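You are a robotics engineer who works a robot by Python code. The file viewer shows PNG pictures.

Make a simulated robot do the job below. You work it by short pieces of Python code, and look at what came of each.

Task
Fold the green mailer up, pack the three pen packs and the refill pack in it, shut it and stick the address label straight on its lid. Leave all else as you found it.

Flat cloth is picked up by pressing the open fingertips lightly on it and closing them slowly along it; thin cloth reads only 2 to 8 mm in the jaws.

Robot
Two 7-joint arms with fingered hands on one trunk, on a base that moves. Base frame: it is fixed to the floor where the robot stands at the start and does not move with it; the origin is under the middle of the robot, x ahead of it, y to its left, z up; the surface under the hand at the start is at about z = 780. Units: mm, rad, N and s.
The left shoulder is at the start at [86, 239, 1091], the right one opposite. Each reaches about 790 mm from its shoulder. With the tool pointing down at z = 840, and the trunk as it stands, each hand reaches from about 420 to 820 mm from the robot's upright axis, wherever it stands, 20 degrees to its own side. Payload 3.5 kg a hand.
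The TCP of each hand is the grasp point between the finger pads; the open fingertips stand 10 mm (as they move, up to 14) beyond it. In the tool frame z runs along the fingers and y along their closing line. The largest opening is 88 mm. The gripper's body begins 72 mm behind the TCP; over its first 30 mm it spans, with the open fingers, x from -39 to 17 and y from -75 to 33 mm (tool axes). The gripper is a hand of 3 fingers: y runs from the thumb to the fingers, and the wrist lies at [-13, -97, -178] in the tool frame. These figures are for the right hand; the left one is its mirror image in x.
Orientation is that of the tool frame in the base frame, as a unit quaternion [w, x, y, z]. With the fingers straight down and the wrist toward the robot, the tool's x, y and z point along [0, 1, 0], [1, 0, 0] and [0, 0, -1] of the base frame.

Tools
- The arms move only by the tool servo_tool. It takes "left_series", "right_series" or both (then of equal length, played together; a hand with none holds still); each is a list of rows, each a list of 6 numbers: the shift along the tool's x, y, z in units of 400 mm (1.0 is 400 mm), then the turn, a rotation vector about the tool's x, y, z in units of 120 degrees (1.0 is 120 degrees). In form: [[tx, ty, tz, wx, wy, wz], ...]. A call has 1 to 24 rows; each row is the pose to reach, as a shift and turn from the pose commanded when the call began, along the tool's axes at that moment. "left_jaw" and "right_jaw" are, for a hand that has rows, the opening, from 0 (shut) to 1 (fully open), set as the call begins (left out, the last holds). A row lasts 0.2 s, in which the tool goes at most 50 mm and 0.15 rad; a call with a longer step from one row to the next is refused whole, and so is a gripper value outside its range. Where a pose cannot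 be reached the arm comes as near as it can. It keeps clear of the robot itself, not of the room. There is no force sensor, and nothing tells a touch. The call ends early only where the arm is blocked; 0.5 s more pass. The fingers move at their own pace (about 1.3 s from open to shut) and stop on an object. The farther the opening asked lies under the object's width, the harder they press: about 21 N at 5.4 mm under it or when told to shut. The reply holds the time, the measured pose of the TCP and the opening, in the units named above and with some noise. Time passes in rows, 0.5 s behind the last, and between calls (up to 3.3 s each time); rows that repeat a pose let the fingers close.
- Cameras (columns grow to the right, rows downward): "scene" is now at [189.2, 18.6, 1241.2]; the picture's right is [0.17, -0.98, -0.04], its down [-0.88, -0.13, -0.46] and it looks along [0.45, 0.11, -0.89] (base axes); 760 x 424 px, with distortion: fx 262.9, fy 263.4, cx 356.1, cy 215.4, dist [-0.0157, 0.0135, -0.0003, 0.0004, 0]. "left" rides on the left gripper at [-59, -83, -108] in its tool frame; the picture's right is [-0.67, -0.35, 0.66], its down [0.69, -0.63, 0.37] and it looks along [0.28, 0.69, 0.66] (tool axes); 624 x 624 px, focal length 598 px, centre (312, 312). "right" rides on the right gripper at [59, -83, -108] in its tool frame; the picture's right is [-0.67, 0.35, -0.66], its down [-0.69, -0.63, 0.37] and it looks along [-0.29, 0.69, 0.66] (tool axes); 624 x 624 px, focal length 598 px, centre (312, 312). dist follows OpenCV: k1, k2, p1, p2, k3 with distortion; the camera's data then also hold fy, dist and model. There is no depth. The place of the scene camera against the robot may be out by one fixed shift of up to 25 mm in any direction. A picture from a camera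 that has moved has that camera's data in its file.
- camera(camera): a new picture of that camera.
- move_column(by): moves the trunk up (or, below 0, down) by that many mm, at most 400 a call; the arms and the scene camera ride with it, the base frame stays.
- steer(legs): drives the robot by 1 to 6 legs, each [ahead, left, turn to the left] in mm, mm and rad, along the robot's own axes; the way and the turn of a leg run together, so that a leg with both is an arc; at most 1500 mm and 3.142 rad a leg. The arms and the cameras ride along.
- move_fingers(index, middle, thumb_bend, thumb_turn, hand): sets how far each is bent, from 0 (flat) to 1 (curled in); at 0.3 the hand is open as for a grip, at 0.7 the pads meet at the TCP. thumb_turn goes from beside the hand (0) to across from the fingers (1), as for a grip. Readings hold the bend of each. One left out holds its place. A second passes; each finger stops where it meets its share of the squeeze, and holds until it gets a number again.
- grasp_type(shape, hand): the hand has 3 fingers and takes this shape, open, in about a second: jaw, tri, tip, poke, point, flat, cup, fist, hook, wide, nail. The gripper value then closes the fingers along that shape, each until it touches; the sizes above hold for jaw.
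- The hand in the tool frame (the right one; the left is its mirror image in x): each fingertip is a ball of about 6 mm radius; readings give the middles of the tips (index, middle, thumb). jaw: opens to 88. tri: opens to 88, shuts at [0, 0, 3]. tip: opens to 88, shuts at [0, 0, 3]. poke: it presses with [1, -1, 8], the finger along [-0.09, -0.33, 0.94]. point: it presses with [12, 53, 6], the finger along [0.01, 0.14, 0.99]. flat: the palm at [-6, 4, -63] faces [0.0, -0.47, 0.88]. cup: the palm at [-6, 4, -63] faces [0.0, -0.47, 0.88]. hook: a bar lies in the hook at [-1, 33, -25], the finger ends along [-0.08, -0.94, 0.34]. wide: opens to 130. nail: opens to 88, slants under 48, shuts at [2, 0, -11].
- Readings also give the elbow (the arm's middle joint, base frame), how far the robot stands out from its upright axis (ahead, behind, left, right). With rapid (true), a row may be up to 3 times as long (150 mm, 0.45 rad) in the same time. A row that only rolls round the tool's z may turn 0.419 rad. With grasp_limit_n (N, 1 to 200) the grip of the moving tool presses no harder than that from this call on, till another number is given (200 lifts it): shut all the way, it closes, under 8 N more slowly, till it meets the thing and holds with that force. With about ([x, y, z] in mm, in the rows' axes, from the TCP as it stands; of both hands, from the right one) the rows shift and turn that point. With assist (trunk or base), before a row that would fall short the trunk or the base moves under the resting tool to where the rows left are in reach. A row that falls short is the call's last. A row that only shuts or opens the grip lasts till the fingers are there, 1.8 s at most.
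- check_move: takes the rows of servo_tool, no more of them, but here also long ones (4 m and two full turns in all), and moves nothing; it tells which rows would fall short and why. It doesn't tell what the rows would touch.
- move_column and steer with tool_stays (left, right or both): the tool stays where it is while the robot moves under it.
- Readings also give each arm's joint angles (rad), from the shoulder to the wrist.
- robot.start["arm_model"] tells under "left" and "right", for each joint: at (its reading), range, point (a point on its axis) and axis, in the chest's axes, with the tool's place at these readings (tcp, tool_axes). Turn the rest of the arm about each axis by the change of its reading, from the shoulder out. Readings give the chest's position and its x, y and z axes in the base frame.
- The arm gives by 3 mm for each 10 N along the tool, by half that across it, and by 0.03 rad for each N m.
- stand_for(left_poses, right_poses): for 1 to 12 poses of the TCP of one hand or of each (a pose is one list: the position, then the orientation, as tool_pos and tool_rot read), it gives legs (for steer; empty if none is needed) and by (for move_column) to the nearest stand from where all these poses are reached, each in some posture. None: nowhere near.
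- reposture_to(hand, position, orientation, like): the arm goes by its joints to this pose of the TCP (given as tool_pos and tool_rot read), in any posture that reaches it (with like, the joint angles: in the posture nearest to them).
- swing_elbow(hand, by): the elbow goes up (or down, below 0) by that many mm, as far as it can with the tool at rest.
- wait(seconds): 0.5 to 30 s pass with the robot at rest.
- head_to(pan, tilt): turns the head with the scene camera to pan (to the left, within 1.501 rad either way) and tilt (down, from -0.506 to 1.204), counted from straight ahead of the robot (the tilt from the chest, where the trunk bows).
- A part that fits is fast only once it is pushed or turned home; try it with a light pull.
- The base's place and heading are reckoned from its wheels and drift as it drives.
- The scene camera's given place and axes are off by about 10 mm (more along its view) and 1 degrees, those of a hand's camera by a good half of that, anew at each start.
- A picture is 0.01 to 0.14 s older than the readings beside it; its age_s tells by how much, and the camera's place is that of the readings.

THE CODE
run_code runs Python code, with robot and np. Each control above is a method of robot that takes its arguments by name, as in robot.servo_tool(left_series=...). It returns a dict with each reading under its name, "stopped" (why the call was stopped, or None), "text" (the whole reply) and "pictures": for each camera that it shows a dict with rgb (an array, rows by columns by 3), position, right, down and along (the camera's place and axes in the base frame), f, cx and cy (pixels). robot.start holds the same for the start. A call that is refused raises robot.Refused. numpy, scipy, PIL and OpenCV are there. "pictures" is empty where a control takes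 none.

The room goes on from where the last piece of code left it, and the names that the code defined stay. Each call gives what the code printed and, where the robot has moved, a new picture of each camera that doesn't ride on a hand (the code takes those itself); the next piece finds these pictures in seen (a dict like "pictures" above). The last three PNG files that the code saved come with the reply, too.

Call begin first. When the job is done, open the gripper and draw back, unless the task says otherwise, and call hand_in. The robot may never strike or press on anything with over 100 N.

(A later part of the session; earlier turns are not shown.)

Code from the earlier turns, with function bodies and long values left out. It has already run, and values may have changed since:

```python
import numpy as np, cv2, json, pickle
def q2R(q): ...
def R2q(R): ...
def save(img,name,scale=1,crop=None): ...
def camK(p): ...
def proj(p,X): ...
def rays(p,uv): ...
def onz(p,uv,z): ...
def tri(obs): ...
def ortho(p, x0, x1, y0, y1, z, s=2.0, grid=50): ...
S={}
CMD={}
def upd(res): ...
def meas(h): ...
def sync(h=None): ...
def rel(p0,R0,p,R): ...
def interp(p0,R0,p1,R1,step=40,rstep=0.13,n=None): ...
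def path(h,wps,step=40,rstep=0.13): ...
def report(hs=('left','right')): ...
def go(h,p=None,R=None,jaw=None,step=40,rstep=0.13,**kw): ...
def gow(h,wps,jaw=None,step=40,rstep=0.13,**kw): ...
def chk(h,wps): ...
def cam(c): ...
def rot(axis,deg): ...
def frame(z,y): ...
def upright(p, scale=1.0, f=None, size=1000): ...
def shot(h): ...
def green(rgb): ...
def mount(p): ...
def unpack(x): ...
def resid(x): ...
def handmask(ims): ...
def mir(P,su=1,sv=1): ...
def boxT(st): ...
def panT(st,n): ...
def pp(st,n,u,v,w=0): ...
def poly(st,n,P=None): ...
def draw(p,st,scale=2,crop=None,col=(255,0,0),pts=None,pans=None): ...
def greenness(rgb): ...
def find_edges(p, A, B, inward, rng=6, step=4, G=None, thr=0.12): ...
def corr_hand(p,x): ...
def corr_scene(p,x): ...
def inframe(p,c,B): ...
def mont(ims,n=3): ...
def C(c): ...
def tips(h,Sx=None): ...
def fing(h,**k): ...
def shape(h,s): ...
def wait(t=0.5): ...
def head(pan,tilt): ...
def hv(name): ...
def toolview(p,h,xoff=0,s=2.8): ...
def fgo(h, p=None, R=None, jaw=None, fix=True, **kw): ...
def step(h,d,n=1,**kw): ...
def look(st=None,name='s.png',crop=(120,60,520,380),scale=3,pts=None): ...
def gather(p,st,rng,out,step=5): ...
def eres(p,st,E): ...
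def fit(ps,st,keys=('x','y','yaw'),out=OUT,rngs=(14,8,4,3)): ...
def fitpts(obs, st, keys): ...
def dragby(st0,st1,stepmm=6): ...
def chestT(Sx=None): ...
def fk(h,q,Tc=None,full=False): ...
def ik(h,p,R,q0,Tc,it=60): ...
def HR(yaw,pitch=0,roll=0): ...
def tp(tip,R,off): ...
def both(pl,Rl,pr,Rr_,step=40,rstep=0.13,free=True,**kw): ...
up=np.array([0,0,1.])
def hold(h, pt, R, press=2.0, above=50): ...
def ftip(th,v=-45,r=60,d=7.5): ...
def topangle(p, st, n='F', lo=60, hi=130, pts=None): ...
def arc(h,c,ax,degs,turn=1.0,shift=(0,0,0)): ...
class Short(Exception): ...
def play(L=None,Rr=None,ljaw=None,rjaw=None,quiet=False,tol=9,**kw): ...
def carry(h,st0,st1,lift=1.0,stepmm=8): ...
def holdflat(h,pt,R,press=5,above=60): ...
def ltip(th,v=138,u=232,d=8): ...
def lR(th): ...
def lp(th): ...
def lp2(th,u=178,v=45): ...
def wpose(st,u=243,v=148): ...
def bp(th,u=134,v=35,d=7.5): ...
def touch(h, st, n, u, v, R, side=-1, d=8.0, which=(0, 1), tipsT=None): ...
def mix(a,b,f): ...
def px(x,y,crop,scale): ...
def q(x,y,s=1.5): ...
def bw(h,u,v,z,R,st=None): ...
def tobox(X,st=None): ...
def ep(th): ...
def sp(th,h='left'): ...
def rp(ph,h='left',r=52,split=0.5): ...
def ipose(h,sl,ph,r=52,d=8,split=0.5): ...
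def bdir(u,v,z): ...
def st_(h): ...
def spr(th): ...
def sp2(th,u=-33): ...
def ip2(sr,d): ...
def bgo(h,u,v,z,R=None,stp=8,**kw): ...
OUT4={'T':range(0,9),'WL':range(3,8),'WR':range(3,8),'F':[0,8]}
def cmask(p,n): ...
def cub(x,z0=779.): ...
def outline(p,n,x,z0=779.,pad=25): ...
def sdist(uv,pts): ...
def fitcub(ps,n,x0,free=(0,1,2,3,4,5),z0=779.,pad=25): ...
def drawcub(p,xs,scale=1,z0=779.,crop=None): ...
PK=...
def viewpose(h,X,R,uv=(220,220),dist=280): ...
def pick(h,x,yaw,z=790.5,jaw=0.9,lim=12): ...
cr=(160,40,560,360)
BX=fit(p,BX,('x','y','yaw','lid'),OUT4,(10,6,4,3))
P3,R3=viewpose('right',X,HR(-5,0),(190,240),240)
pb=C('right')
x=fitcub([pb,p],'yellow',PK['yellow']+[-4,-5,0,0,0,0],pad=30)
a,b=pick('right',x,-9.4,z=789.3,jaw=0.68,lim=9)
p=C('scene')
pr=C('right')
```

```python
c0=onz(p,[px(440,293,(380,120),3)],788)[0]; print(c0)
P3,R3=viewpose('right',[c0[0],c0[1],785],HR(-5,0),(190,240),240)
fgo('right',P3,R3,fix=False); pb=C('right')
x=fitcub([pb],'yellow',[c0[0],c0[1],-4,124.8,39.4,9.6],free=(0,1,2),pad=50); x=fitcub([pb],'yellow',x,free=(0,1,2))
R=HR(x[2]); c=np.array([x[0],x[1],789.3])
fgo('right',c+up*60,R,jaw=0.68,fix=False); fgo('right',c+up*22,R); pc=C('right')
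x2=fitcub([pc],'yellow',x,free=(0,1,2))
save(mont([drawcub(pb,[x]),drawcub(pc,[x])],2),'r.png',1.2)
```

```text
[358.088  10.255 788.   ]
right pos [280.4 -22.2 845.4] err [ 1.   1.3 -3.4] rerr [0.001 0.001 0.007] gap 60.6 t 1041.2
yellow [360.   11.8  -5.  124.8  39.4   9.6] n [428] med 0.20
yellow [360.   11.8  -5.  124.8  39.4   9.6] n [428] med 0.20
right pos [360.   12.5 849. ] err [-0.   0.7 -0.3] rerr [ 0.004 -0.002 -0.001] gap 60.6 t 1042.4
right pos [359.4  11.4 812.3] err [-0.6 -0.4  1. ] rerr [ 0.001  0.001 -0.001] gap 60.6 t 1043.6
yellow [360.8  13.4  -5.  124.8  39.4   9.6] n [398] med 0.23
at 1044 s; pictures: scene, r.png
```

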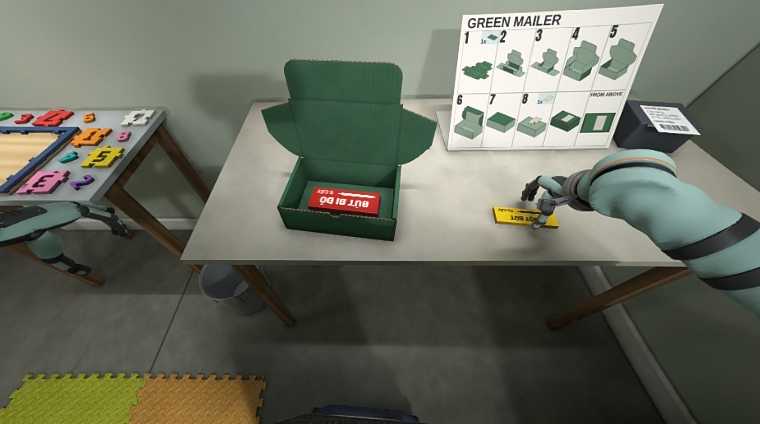

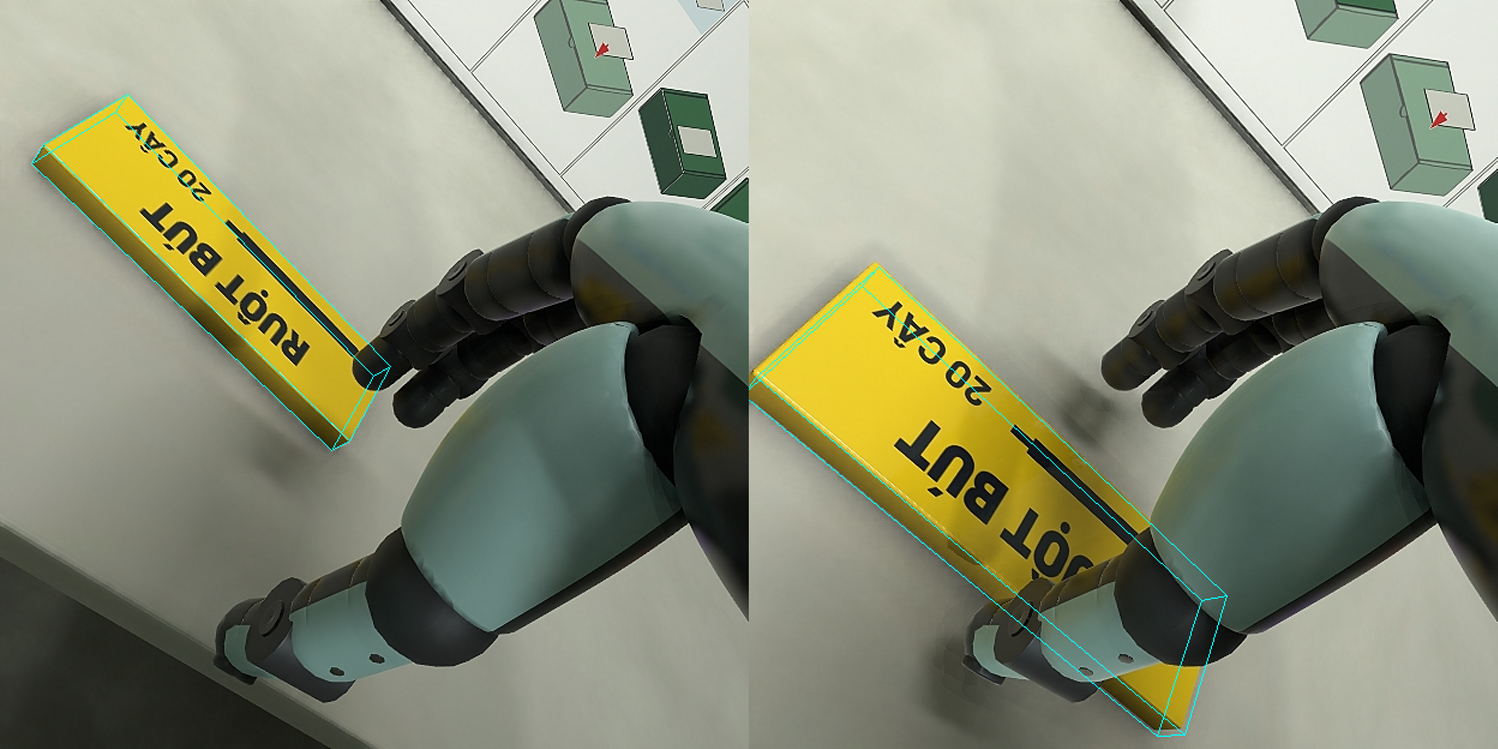

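```python
step('right',[0.5,0.5,-23],n=3); report(['right']); print(tips('right').round(1))
step('right',[0,0,0],n=5,grasp_limit_n=9,rjaw=0.0); report(['right']); zg=meas('right')[0][2]
step('right',[0,0,24],n=3); report(['right']); save(C('right')['rgb'],'r.png',1.2)
```

```text
right pos [359.5  11.7 791.1] err [-1.  -0.6  2.8] rerr [ 0.003 -0.    -0.003] gap 60.6 t 1044.5
[[395.7  12.7 786.7]
 [394.8  -0.7 788.7]
 [323.8  15.1 788.6]]
right pos [359.   12.2 791.2] err [-1.5 -0.1  2.9] rerr [ 0.003 -0.    -0.003] gap 35.3 t 1046.4
right pos [357.7  11.8 812.2] err [-2.8 -0.5 -0.1] rerr [-0.    -0.    -0.003] gap 33.8 t 1047.4
at 1047 s; pictures: scene, r.png
```

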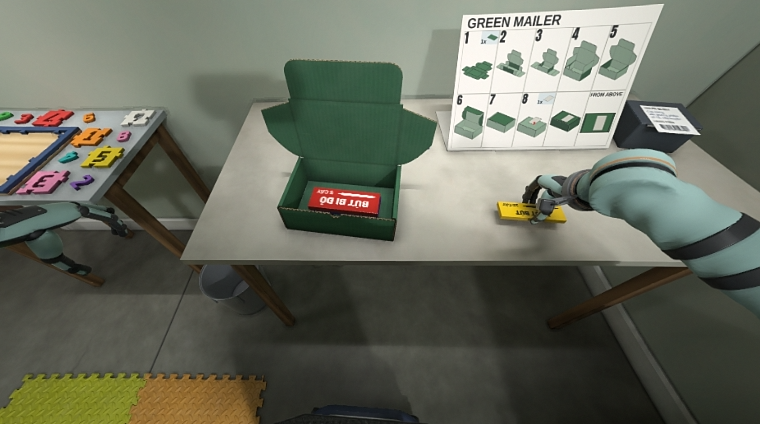

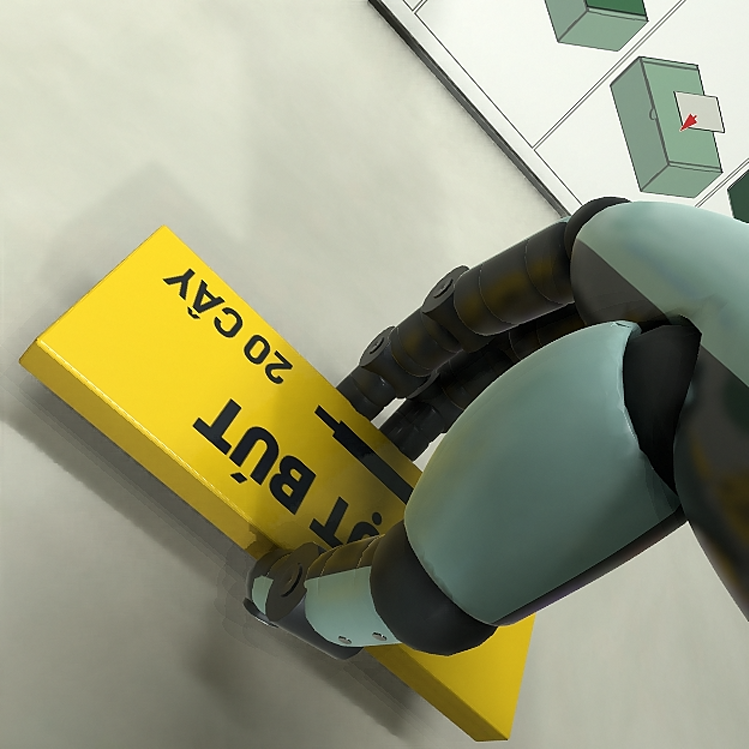

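```python
p=C('scene'); BX=fit(p,BX,('x','y','yaw','lid'),OUT4,(10,6,4,3)); R=HR(BX['yaw'])
gow('right',[(np.array([355,20,905.]),R,25),(pp(BX,'base',-10,-200,125),R,30),(pp(BX,'base',0,0,115),R,30)])
fgo('right',pp(BX,'base',4,0,62),R,step=20); pr=C('right'); print(S['right_finger_gap'])
if 28<S['right_finger_gap']<42:
    step('right',[0,0,-21.5],n=3); st_('right')
    step('right',[0,0,0],n=2,rjaw=0.62)
    step('right',[-6,0,85],n=4)
    gow('right',[(np.array([320,130,915.]),HR(20))],jaw=0.55)
p=C('scene'); save(draw(p,BX,3,crop=cr),'s.png'); save(pr['rgb'],'r.png')
```

```text
fit {'x': 381.3, 'y': 405.1, 'yaw': -5.9, 'lid': 4.9} n 188 med 0.19
right pos [378.6 404.8 895.9] err [-2.7 -0.3 -0.8] rerr [ 0.001 -0.001  0.006] gap 33.8 t 1051.9
right pos [386.6 404.  843.6] err [ 1.3 -0.7 -0.1] rerr [-0.    -0.    -0.005] gap 33.9 t 1053.4
33.9
right tcp [[ 4.5  1.1 42.4]] err [0.6 1.  1.9] tips [[26.2, 6.3, 39.0], [26.2, -8.0, 39.3], [-20.7, 1.9, 38.9]] [0.55, 0.55, 0.55, 1.0]
right pos [320.1 127.8 915.9] err [ 0.1 -2.2  0.9] rerr [-0.002 -0.003  0.001] gap 49.2 t 1059.1
at 1059 s; pictures: scene, s.png, r.png
```

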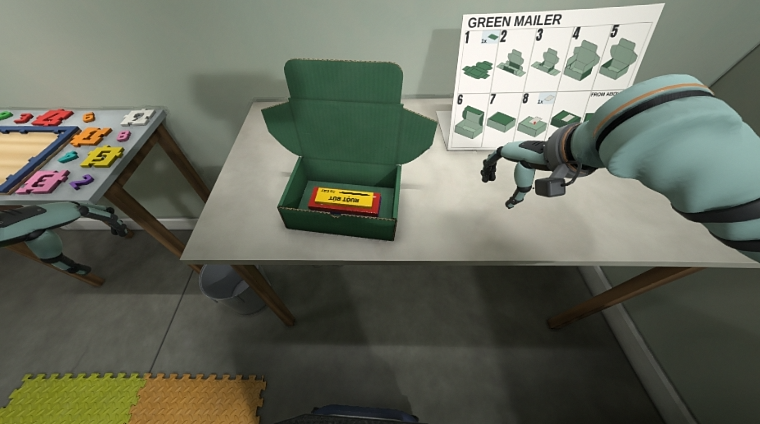

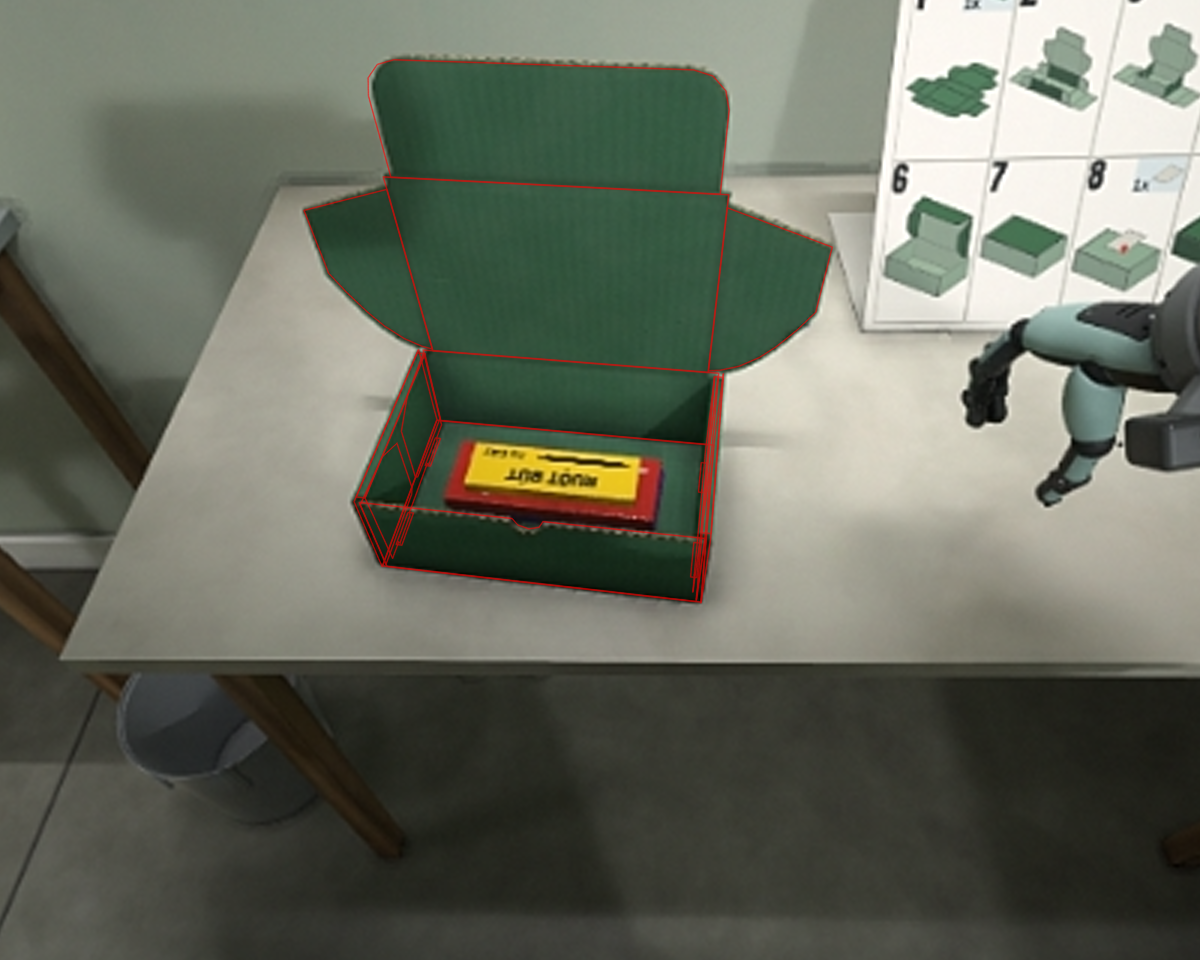

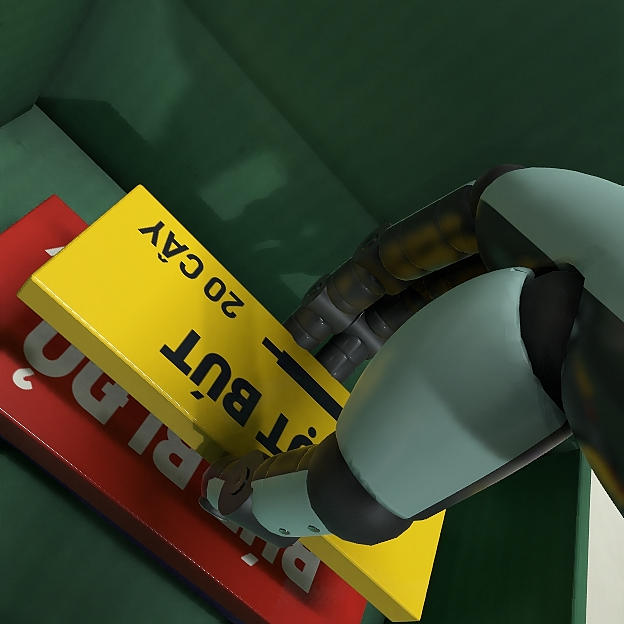

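```python
R=HR(BX['yaw']+90)
gow('right',[(pp(BX,'base',-10,-150,125),R)],jaw=0.55)
fgo('right',pp(BX,'base',0,-113,100),R); pr=C('right')
st=fit([C('scene')],BX,('x','y','yaw'),OUT4,(6,4,3))
save(draw(pr,BX,1.2),'r.png'); print(S['right_elbow'])
```

```text
right pos [357.9 255.6 908. ] err [ 1.9 -1.3  1.3] rerr [ 0.004 -0.    -0.001] gap 49.2 t 1062.1
right pos [371.6 291.2 881. ] err [ 1.8 -1.5 -0.7] rerr [-0.004  0.002  0.001] gap 49.2 t 1063.5
fit {'x': 381.4, 'y': 405.0, 'yaw': -5.8} n 167 med 0.19
[150.0, 34.2, 968.6]
at 1063 s; pictures: scene, r.png
```

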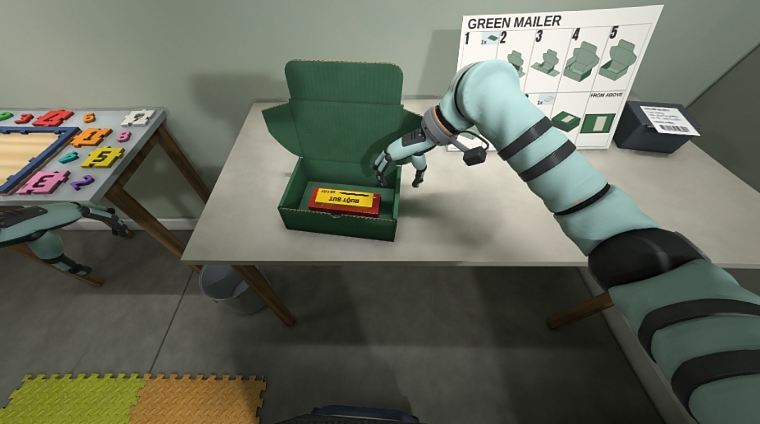

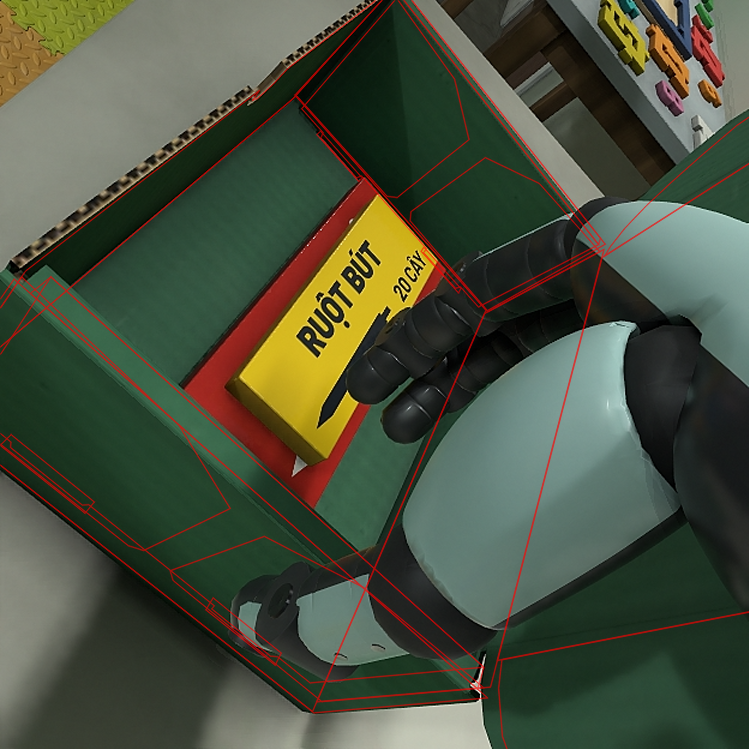

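```python
step('right',bdir(2,0,-50),n=4,rjaw=0.45); st_('right')
step('right',[0,0,0],n=4,rjaw=0.0,grasp_limit_n=25); st_('right')
step('right',[0,0,1.5])
r=upd(robot.steer(legs=[[0,-130,0]])); print(S['robot x, y, heading'],r['stopped']); report(); 
p=C('scene'); st=fit(p,dict(BX,y=BX['y']-130),('x','y','yaw'),OUT4,(14,8,4,3)); save(draw(p,st,3,crop=cr),'s.png')
```

```text
right tcp [[   3.3 -115.5   49.9]] err [ 1.1 -2.6 -0.1] tips [[-1.9, -89.3, 45.6], [12.8, -89.1, 45.7], [3.4, -143.0, 46.5]] [0.52, 0.51, 0.53, 1.0]
right tcp [[   3.2 -115.5   49.9]] err [ 1.  -2.6 -0.1] tips [[-3.5, -109.5, 46.7], [13.3, -108.7, 46.6], [2.6, -126.1, 48.1]] [0.69, 0.7, 0.66, 1.0]
[-212.8, 222.1, -0.013] None
left pos [179.7 617.7 921.1] err [  -2.8 -131.8    0.4] rerr [ 0.003 -0.    -0.   ] gap 54.7 t 1069.5
right pos [370.4 159.  832.6] err [  -1.3 -133.5   -0.6] rerr [ 0.004 -0.004  0.001] gap 3.6 t 1069.5
fit {'x': 382.1, 'y': 270.3, 'yaw': -6.4} n 169 med 0.23
at 1070 s; pictures: scene, s.png
```

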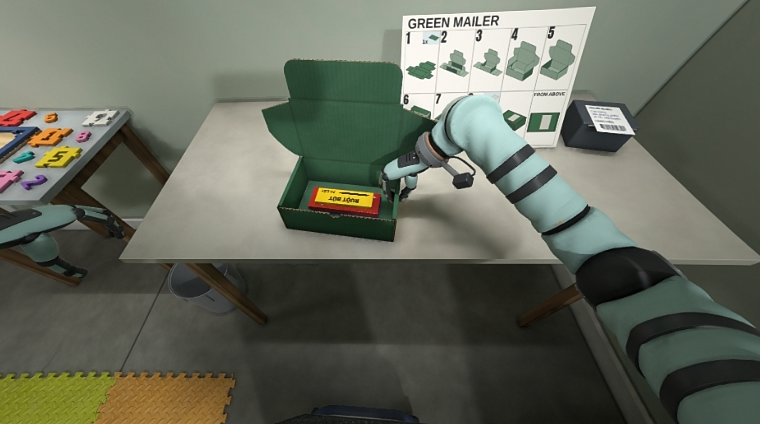

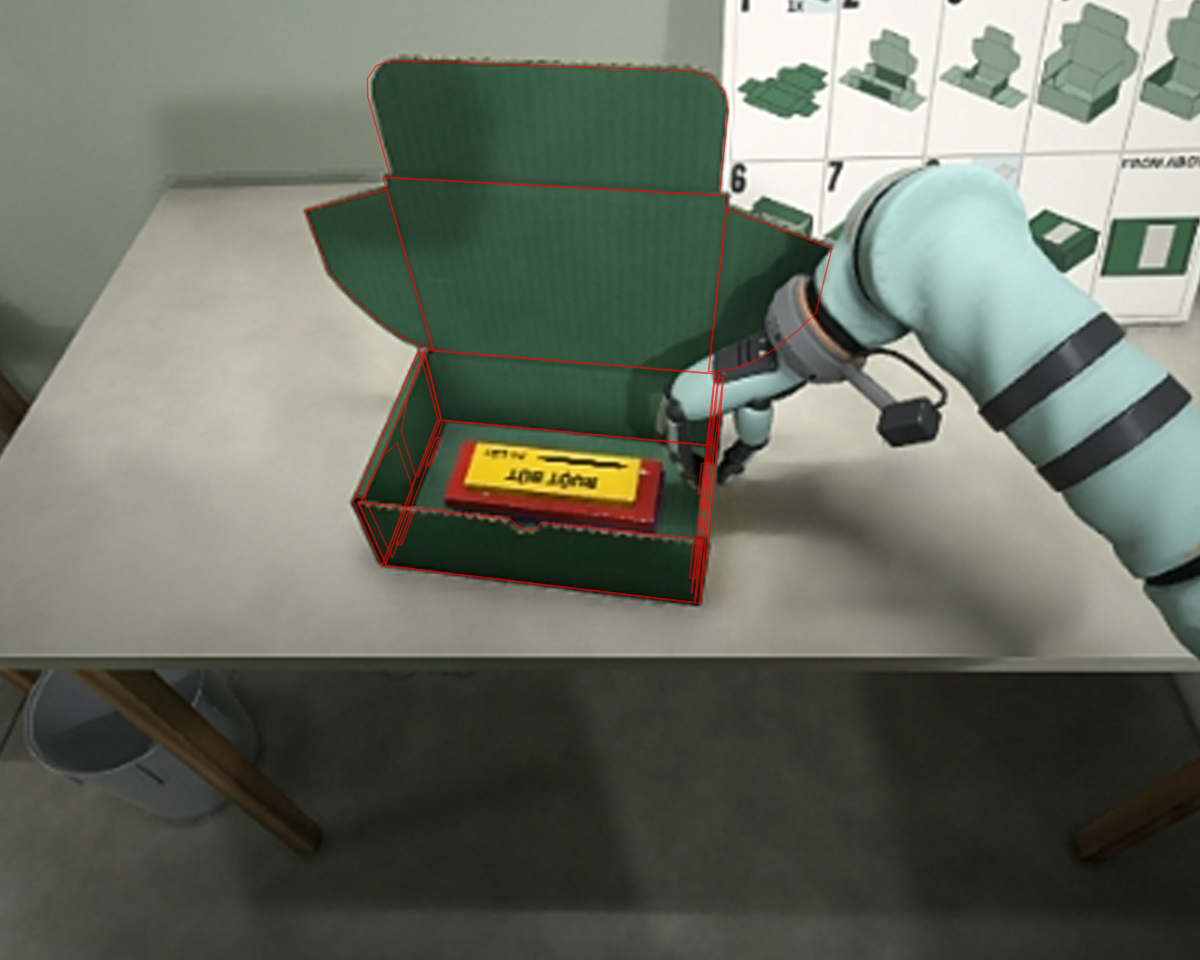

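```python
y0=S['robot x, y, heading'][1]
r=upd(robot.steer(legs=[[0,-200,0]])); print(S['robot x, y, heading'],r['stopped']); sync()
p=C('scene'); st=fit(p,dict(st,y=st['y']+S['robot x, y, heading'][1]-y0),('x','y','yaw'),OUT4,(14,8,4,3))
st1=dict(st,x=st['x']-15,y=st['y']-50,yaw=1.5)
carry('right',st,st1,lift=0.0); step('right',[0,0,-1.5])
step('right',[0,0,0],n=3,rjaw=0.45); step('right',[0,0,70],n=3)
go('right',CMD['right'][0]+np.array([-110,-60,10]),HR(70),quiet=True)
p=C('scene'); BX=fit(p,st1,('x','y','yaw','lid'),OUT4,(14,8,4,3)); save(draw(p,BX,2),'s.png'); print(S['right_elbow'])
PK['blue']=fitcub([p],'blue',[668,225,95,154,56,14],free=(0,1,2))
```

```text
[-215.4, 20.4, -0.022] None
fit {'x': 373.7, 'y': 65.5, 'yaw': -4.4} n 172 med 0.20
right pos [364.  -96.2 830.7] err [-1.5 -1.  -0.1] rerr [-0.     0.004  0.001] gap 3.7 t 1074.4
fit {'x': 359.7, 'y': 13.8, 'yaw': 1.4, 'lid': 5.0} n 187 med 0.32
[48.2, -444.9, 976.0]
blue [668. 225.  95. 154.  56.  14.] n [0] med 0.00
at 1079 s; pictures: scene, s.png
```

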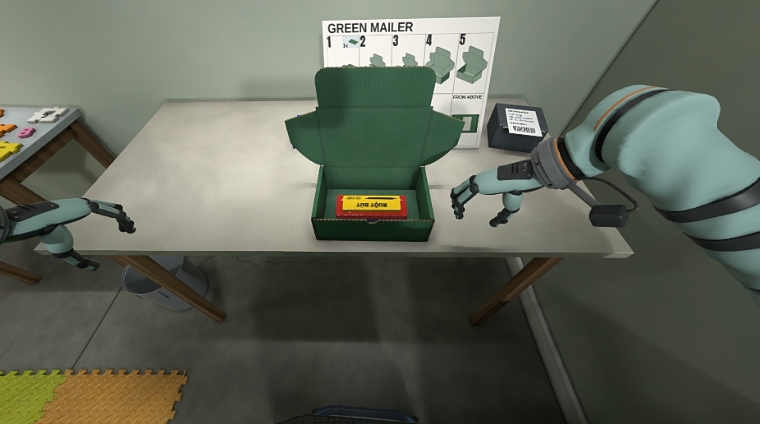

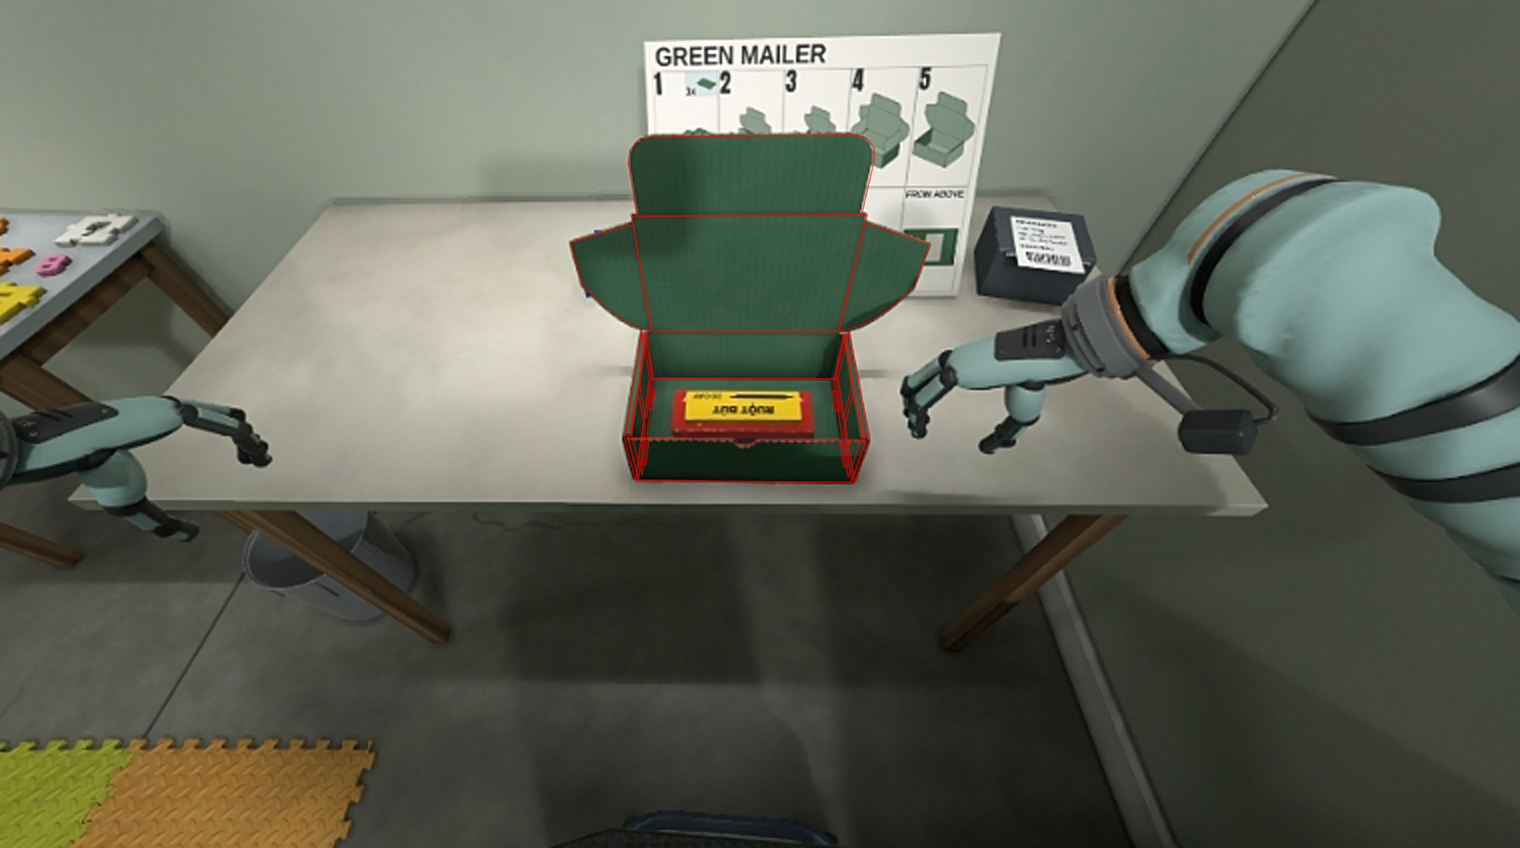

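```python
go('right',[225,-170,925],HR(60),quiet=True)
r=upd(robot.steer(legs=[[0,230,0]])); sync(); print(S['robot x, y, heading'],r['stopped'])
fgo('right',[90,-150,900],HR(30),fix=False); print(S['right_elbow'])
p=C('scene'); BX=fit(p,BX,('x','y','yaw','lid'),OUT4,(14,8,4,3))
PK['blue']=fitcub([p],'blue',[668,225,95,154,56,14],free=(0,1,2))
save(drawcub(p,[PK['blue']],2),'s.png')
x=PK['blue']; Rb=HR(x[2]-180)
poses=[[x[0],x[1],z,*R2q(Rb)] for z in (790,850)]
r=robot.stand_for(left_poses=poses); print(r['text'])
```

```text
[-210.0, 252.5, -0.01] None
right pos [  89.3 -151.4  899.7] err [-0.7 -1.4 -0.3] rerr [ 0.003  0.001 -0.003] gap 40.4 t 1084.4
[-256.7, -243.6, 956.5]
fit {'x': 360.2, 'y': 19.8, 'yaw': 0.9, 'lid': 4.9} n 178 med 0.24
blue [670.2 228.2  95.9 154.   56.   14. ] n [102] med 0.32
legs: [[300.0, 0.0, 0.0]]
by: -100.0
at 1084 s; pictures: scene, s.png
```

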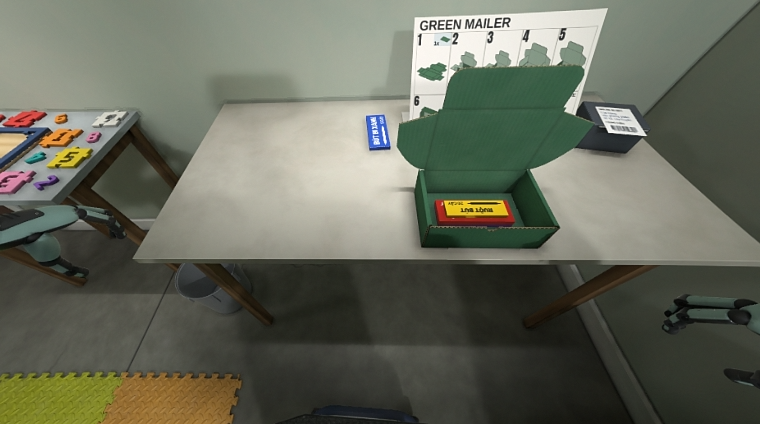

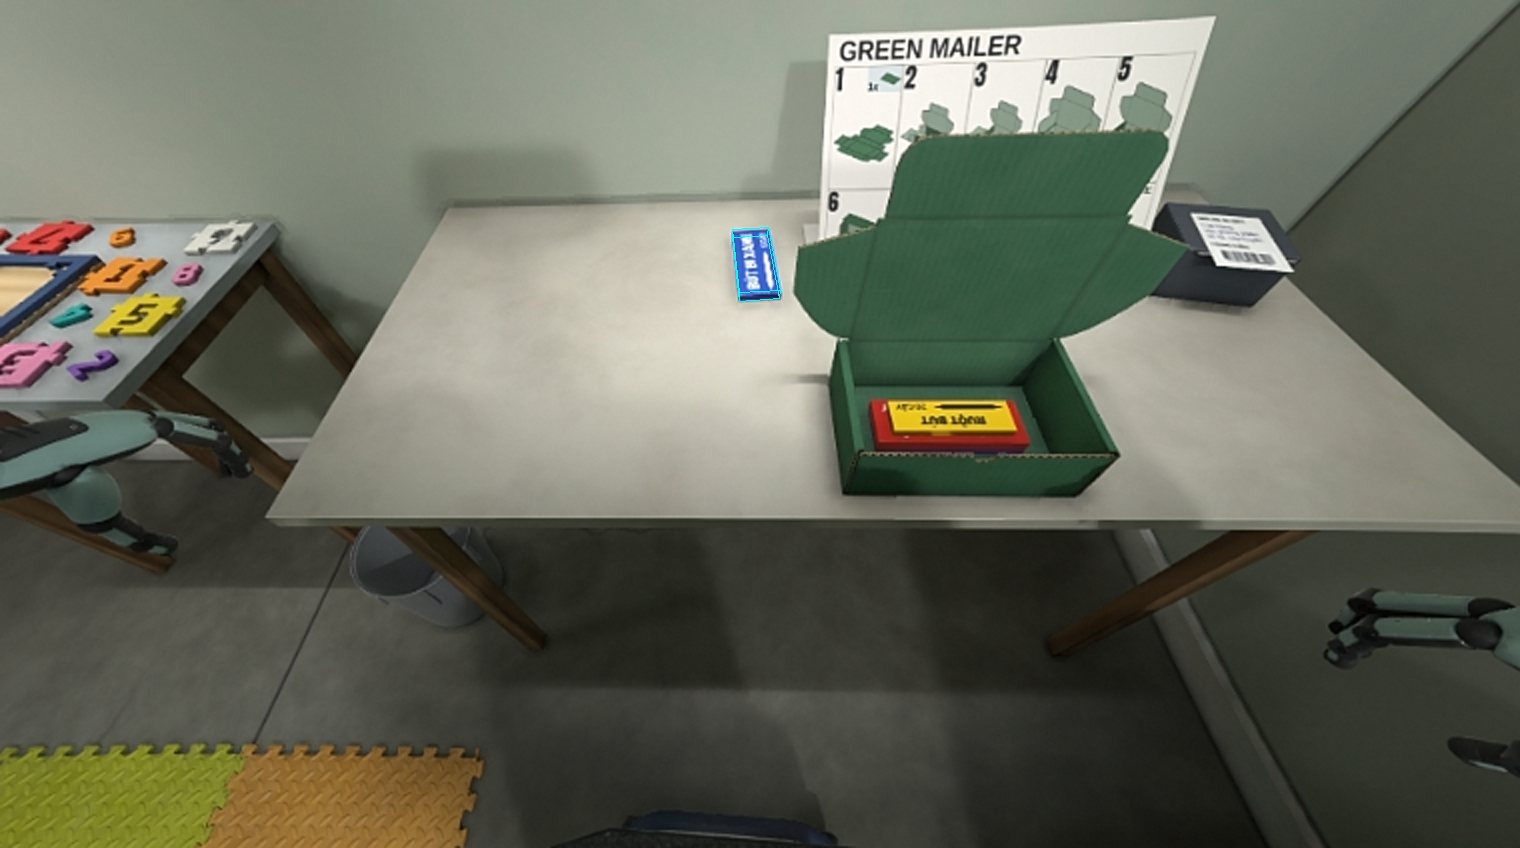

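```python
r=upd(robot.steer(legs=[[0,0,-0.35],[190,70,0]])); sync(); print(S['robot x, y, heading'],r['stopped']); report(); print(S['left_elbow'],S['right_elbow'],S['chest position'])
head(0.3,0.72)
p=C('scene'); BX=fit(p,BX,('x','y','yaw','lid'),OUT4,(14,8,4,3))
x=PK['blue']=fitcub([p],'blue',PK['blue'],free=(0,1,2)); Rb=HR(x[2]-180)
save(drawcub(dict(p,rgb=draw(p,BX,1)),[x],2),'s.png')
P3,R3=viewpose('left',[x[0],x[1],790],HR(-70,0),(434,240),270); print(P3)
chk('left',[(P3,R3),(np.array([x[0],x[1],850]),Rb),(np.array([x[0],x[1],790]),Rb)])
```

```text
[-9.5, 248.6, -0.363] None
left pos [493.7 486.4 920.6] err [0. 0. 0.] rerr [0. 0. 0.] gap 54.7 t 1087.6
right pos [ 135.3 -231.3  899.8] err [0. 0. 0.] rerr [0. 0. 0.] gap 40.4 t 1087.6
[195.3, 730.7, 1077.1] [-215.9, -208.3, 958.8] [27.4, 235.6, 1080.0]
fit {'x': 361.5, 'y': 17.1, 'yaw': 0.7, 'lid': 4.2} n 179 med 0.23
blue [672.1 223.9  95.6 154.   56.   14. ] n [126] med 0.30
[672.463 334.151 888.06 ]
every row is in reach
left fingertips at the last pose, as now bent (base frame): [[671.0, 189.0, 788.0], [685.0, 189.0, 788.0], [669.0, 254.0, 788.0]]
at 1089 s; pictures: scene, s.png
```

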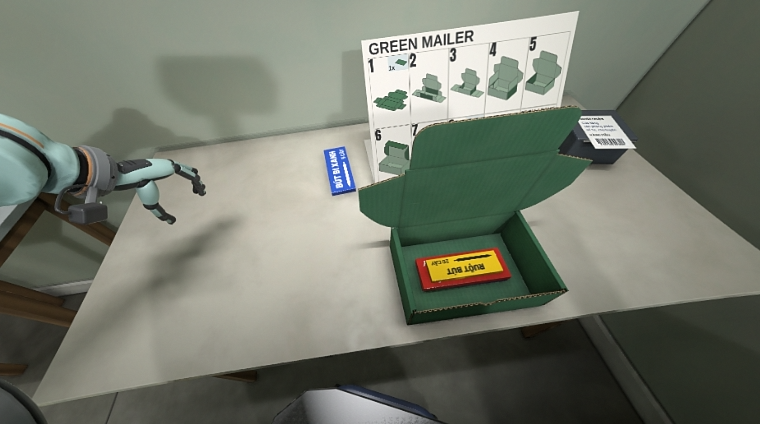

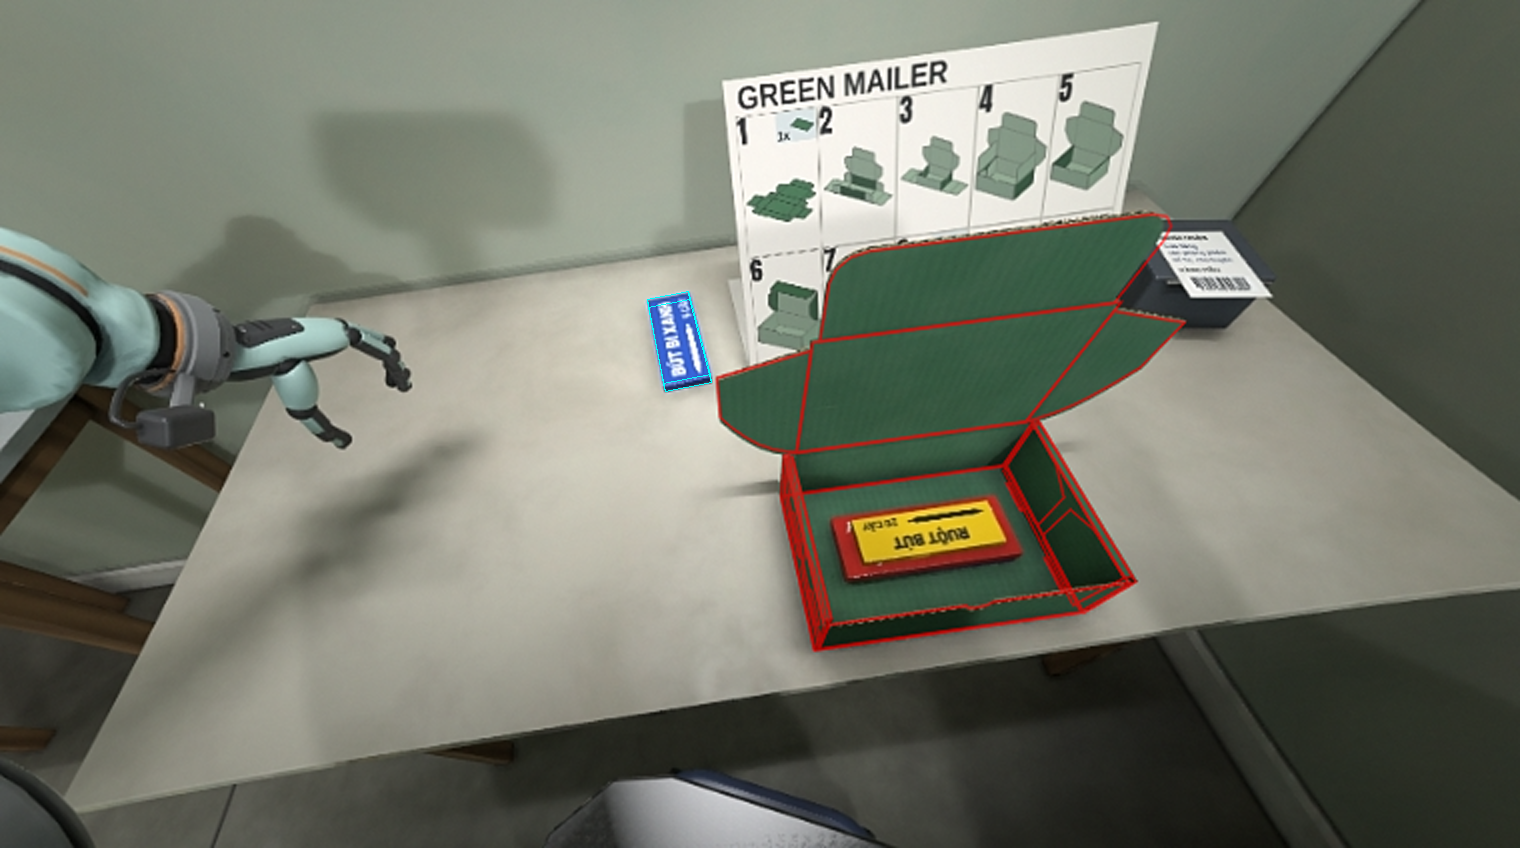

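```python
fgo('left',P3,R3,jaw=0.8,fix=False); pb=C('left'); p=C('scene')
x=fitcub([pb],'blue',PK['blue'],free=(0,1,2),pad=35); PK['blue']=x
save(drawcub(pb,[x],1.5),'r.png'); save(p['rgb'],'s.png',4,crop=(270,20,470,240))
```

```text
left pos [674.3 332.1 888.8] err [ 1.8 -2.1  0.7] rerr [ 0.002  0.002 -0.001] gap 71.8 t 1091.0
blue [670.  223.6  95.2 154.   56.   14. ] n [718] med 0.98
at 1091 s; pictures: scene, r.png, s.png
```

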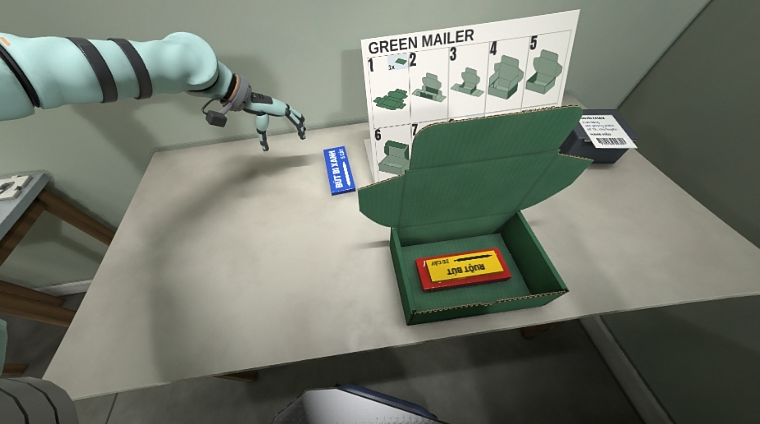

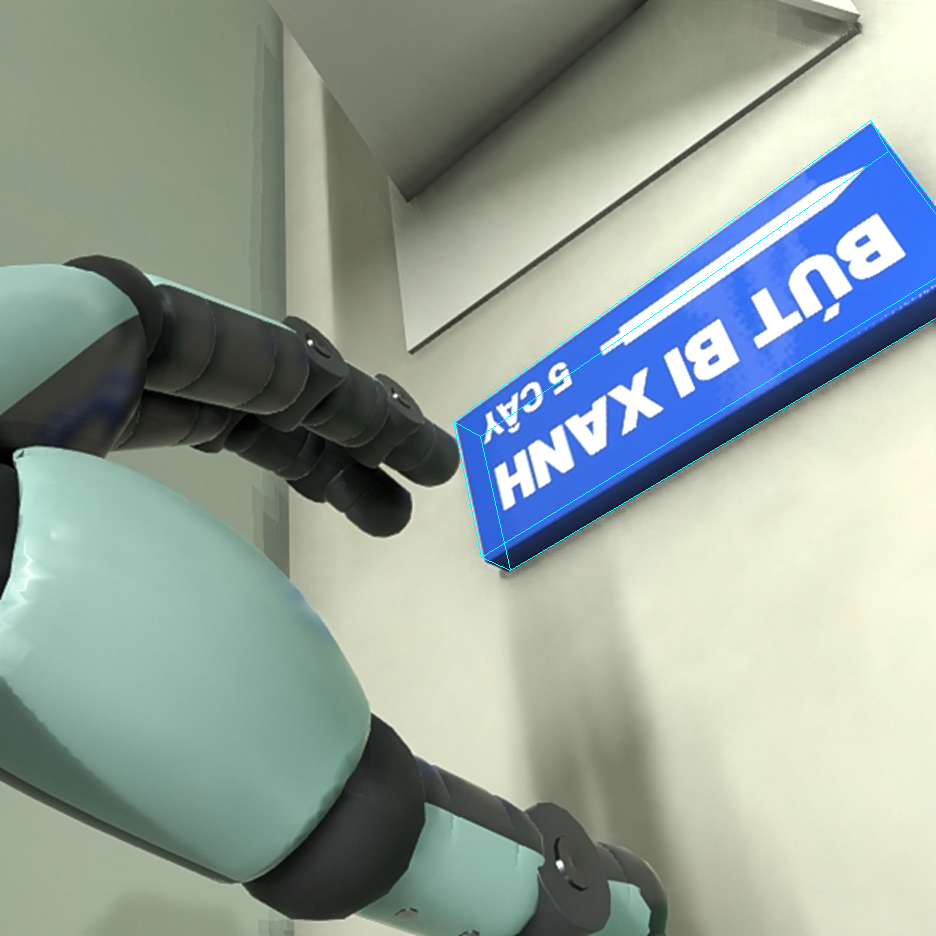

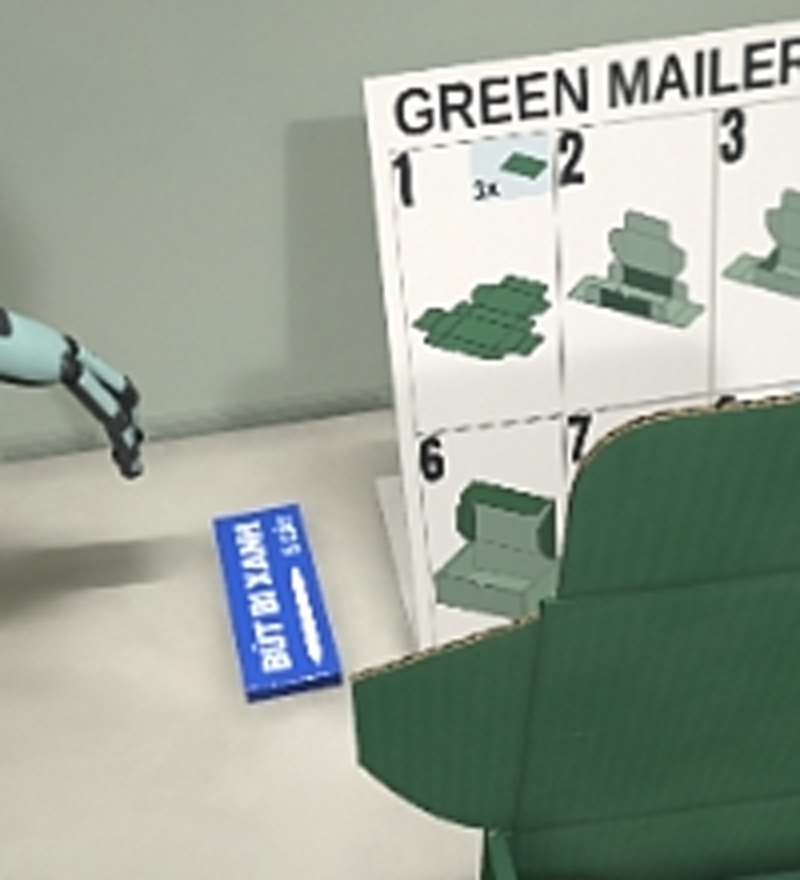

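```python
E=onz(pb,[q(860,32),q(411,353)],779); print(E)
Rb=HR(x[2]-180); c=np.array([x[0],x[1],790.0])
if E[:,1].max()<160:
    fgo('left',c+np.array([0,12,60]),Rb,fix=False); fgo('left',c+up*24,Rb); pc=C('left')
    x2=fitcub([pc],'blue',x,free=(0,1,2)); save(drawcub(pc,[x],1.2),'r.png'); print(tips('left'))
```

```text
[[587.042 140.135 779.   ]
 [778.518 144.619 779.   ]]
left pos [668.9 234.6 851.7] err [-1.1 -1.   1.7] rerr [ 0.    -0.004 -0.   ] gap 71.8 t 1092.2
left pos [669.9 224.8 813.3] err [-0.1  1.2 -0.7] rerr [ 0.002 -0.002 -0.   ] gap 71.8 t 1094.3
blue [671.1 226.4  95.3 154.   56.   14. ] n [492] med 0.28
[[668.604 183.623 809.912]
 [682.492 185.478 810.342]
 [666.074 266.128 810.779]]
at 1094 s; pictures: scene, r.png
```

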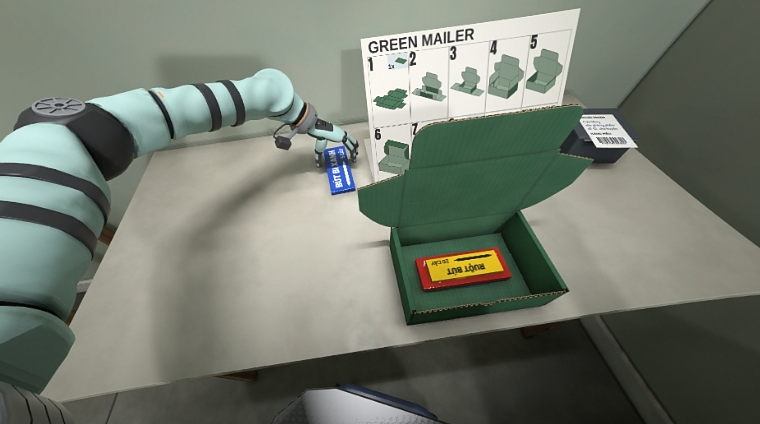

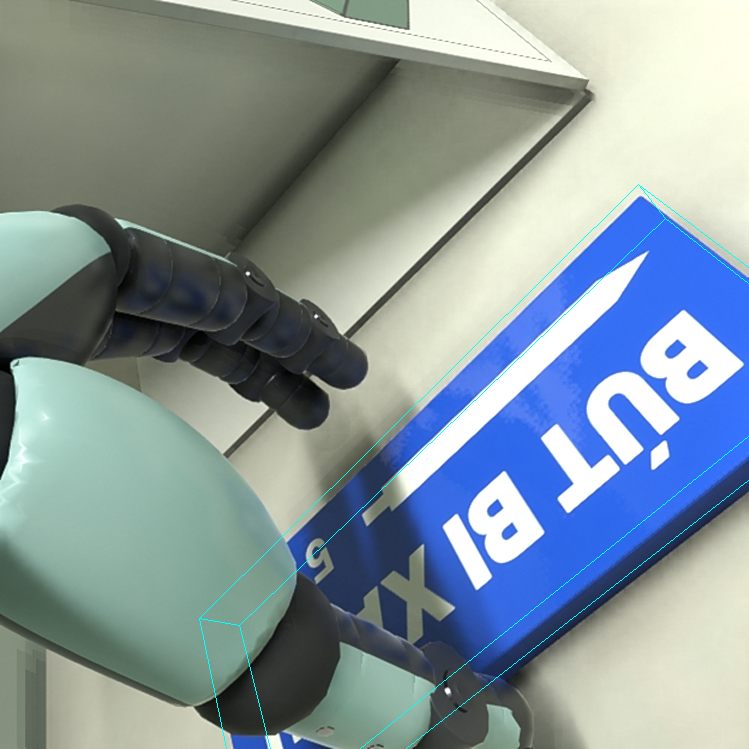

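```python
step('left',[1,1.5,-23],n=3); report(['left']); print(tips('left').round(1))
step('left',[0,0,0],n=5,grasp_limit_n=12,ljaw=0.0); report(['left']); zg=meas('left')[0][2]
step('left',[0,8,26],n=3); report(['left']); pl=C('left')
assert 45<S['left_finger_gap']<62
gow('left',[(np.array([600,340,870.]),HR(-75),25),(np.array([510,400,915.]),HR(-20),25)])
save(mont([pl['rgb'],C('left')['rgb']],2),'r.png'); print(S['left_elbow'])
```

```text
left pos [670.3 225.7 791.2] err [-0.7  0.6  0.2] rerr [ 0.002  0.    -0.   ] gap 71.8 t 1095.2
[[669.  184.5 787.8]
 [682.9 186.4 788.2]
 [666.5 267.  788.7]]
left pos [670.4 225.8 791.4] err [-0.6  0.7  0.4] rerr [ 0.002 -0.002 -0.   ] gap 53.5 t 1097.4
left pos [669.9 233.  818.4] err [-1.1 -0.1  1.4] rerr [-0.006  0.006 -0.   ] gap 53.5 t 1098.5
left pos [509.7 400.3 914.5] err [-0.3  0.3 -0.5] rerr [-0.004 -0.001 -0.002] gap 53.5 t 1101.8
[293.9, 694.0, 1175.2]
at 1102 s; pictures: scene, r.png
```

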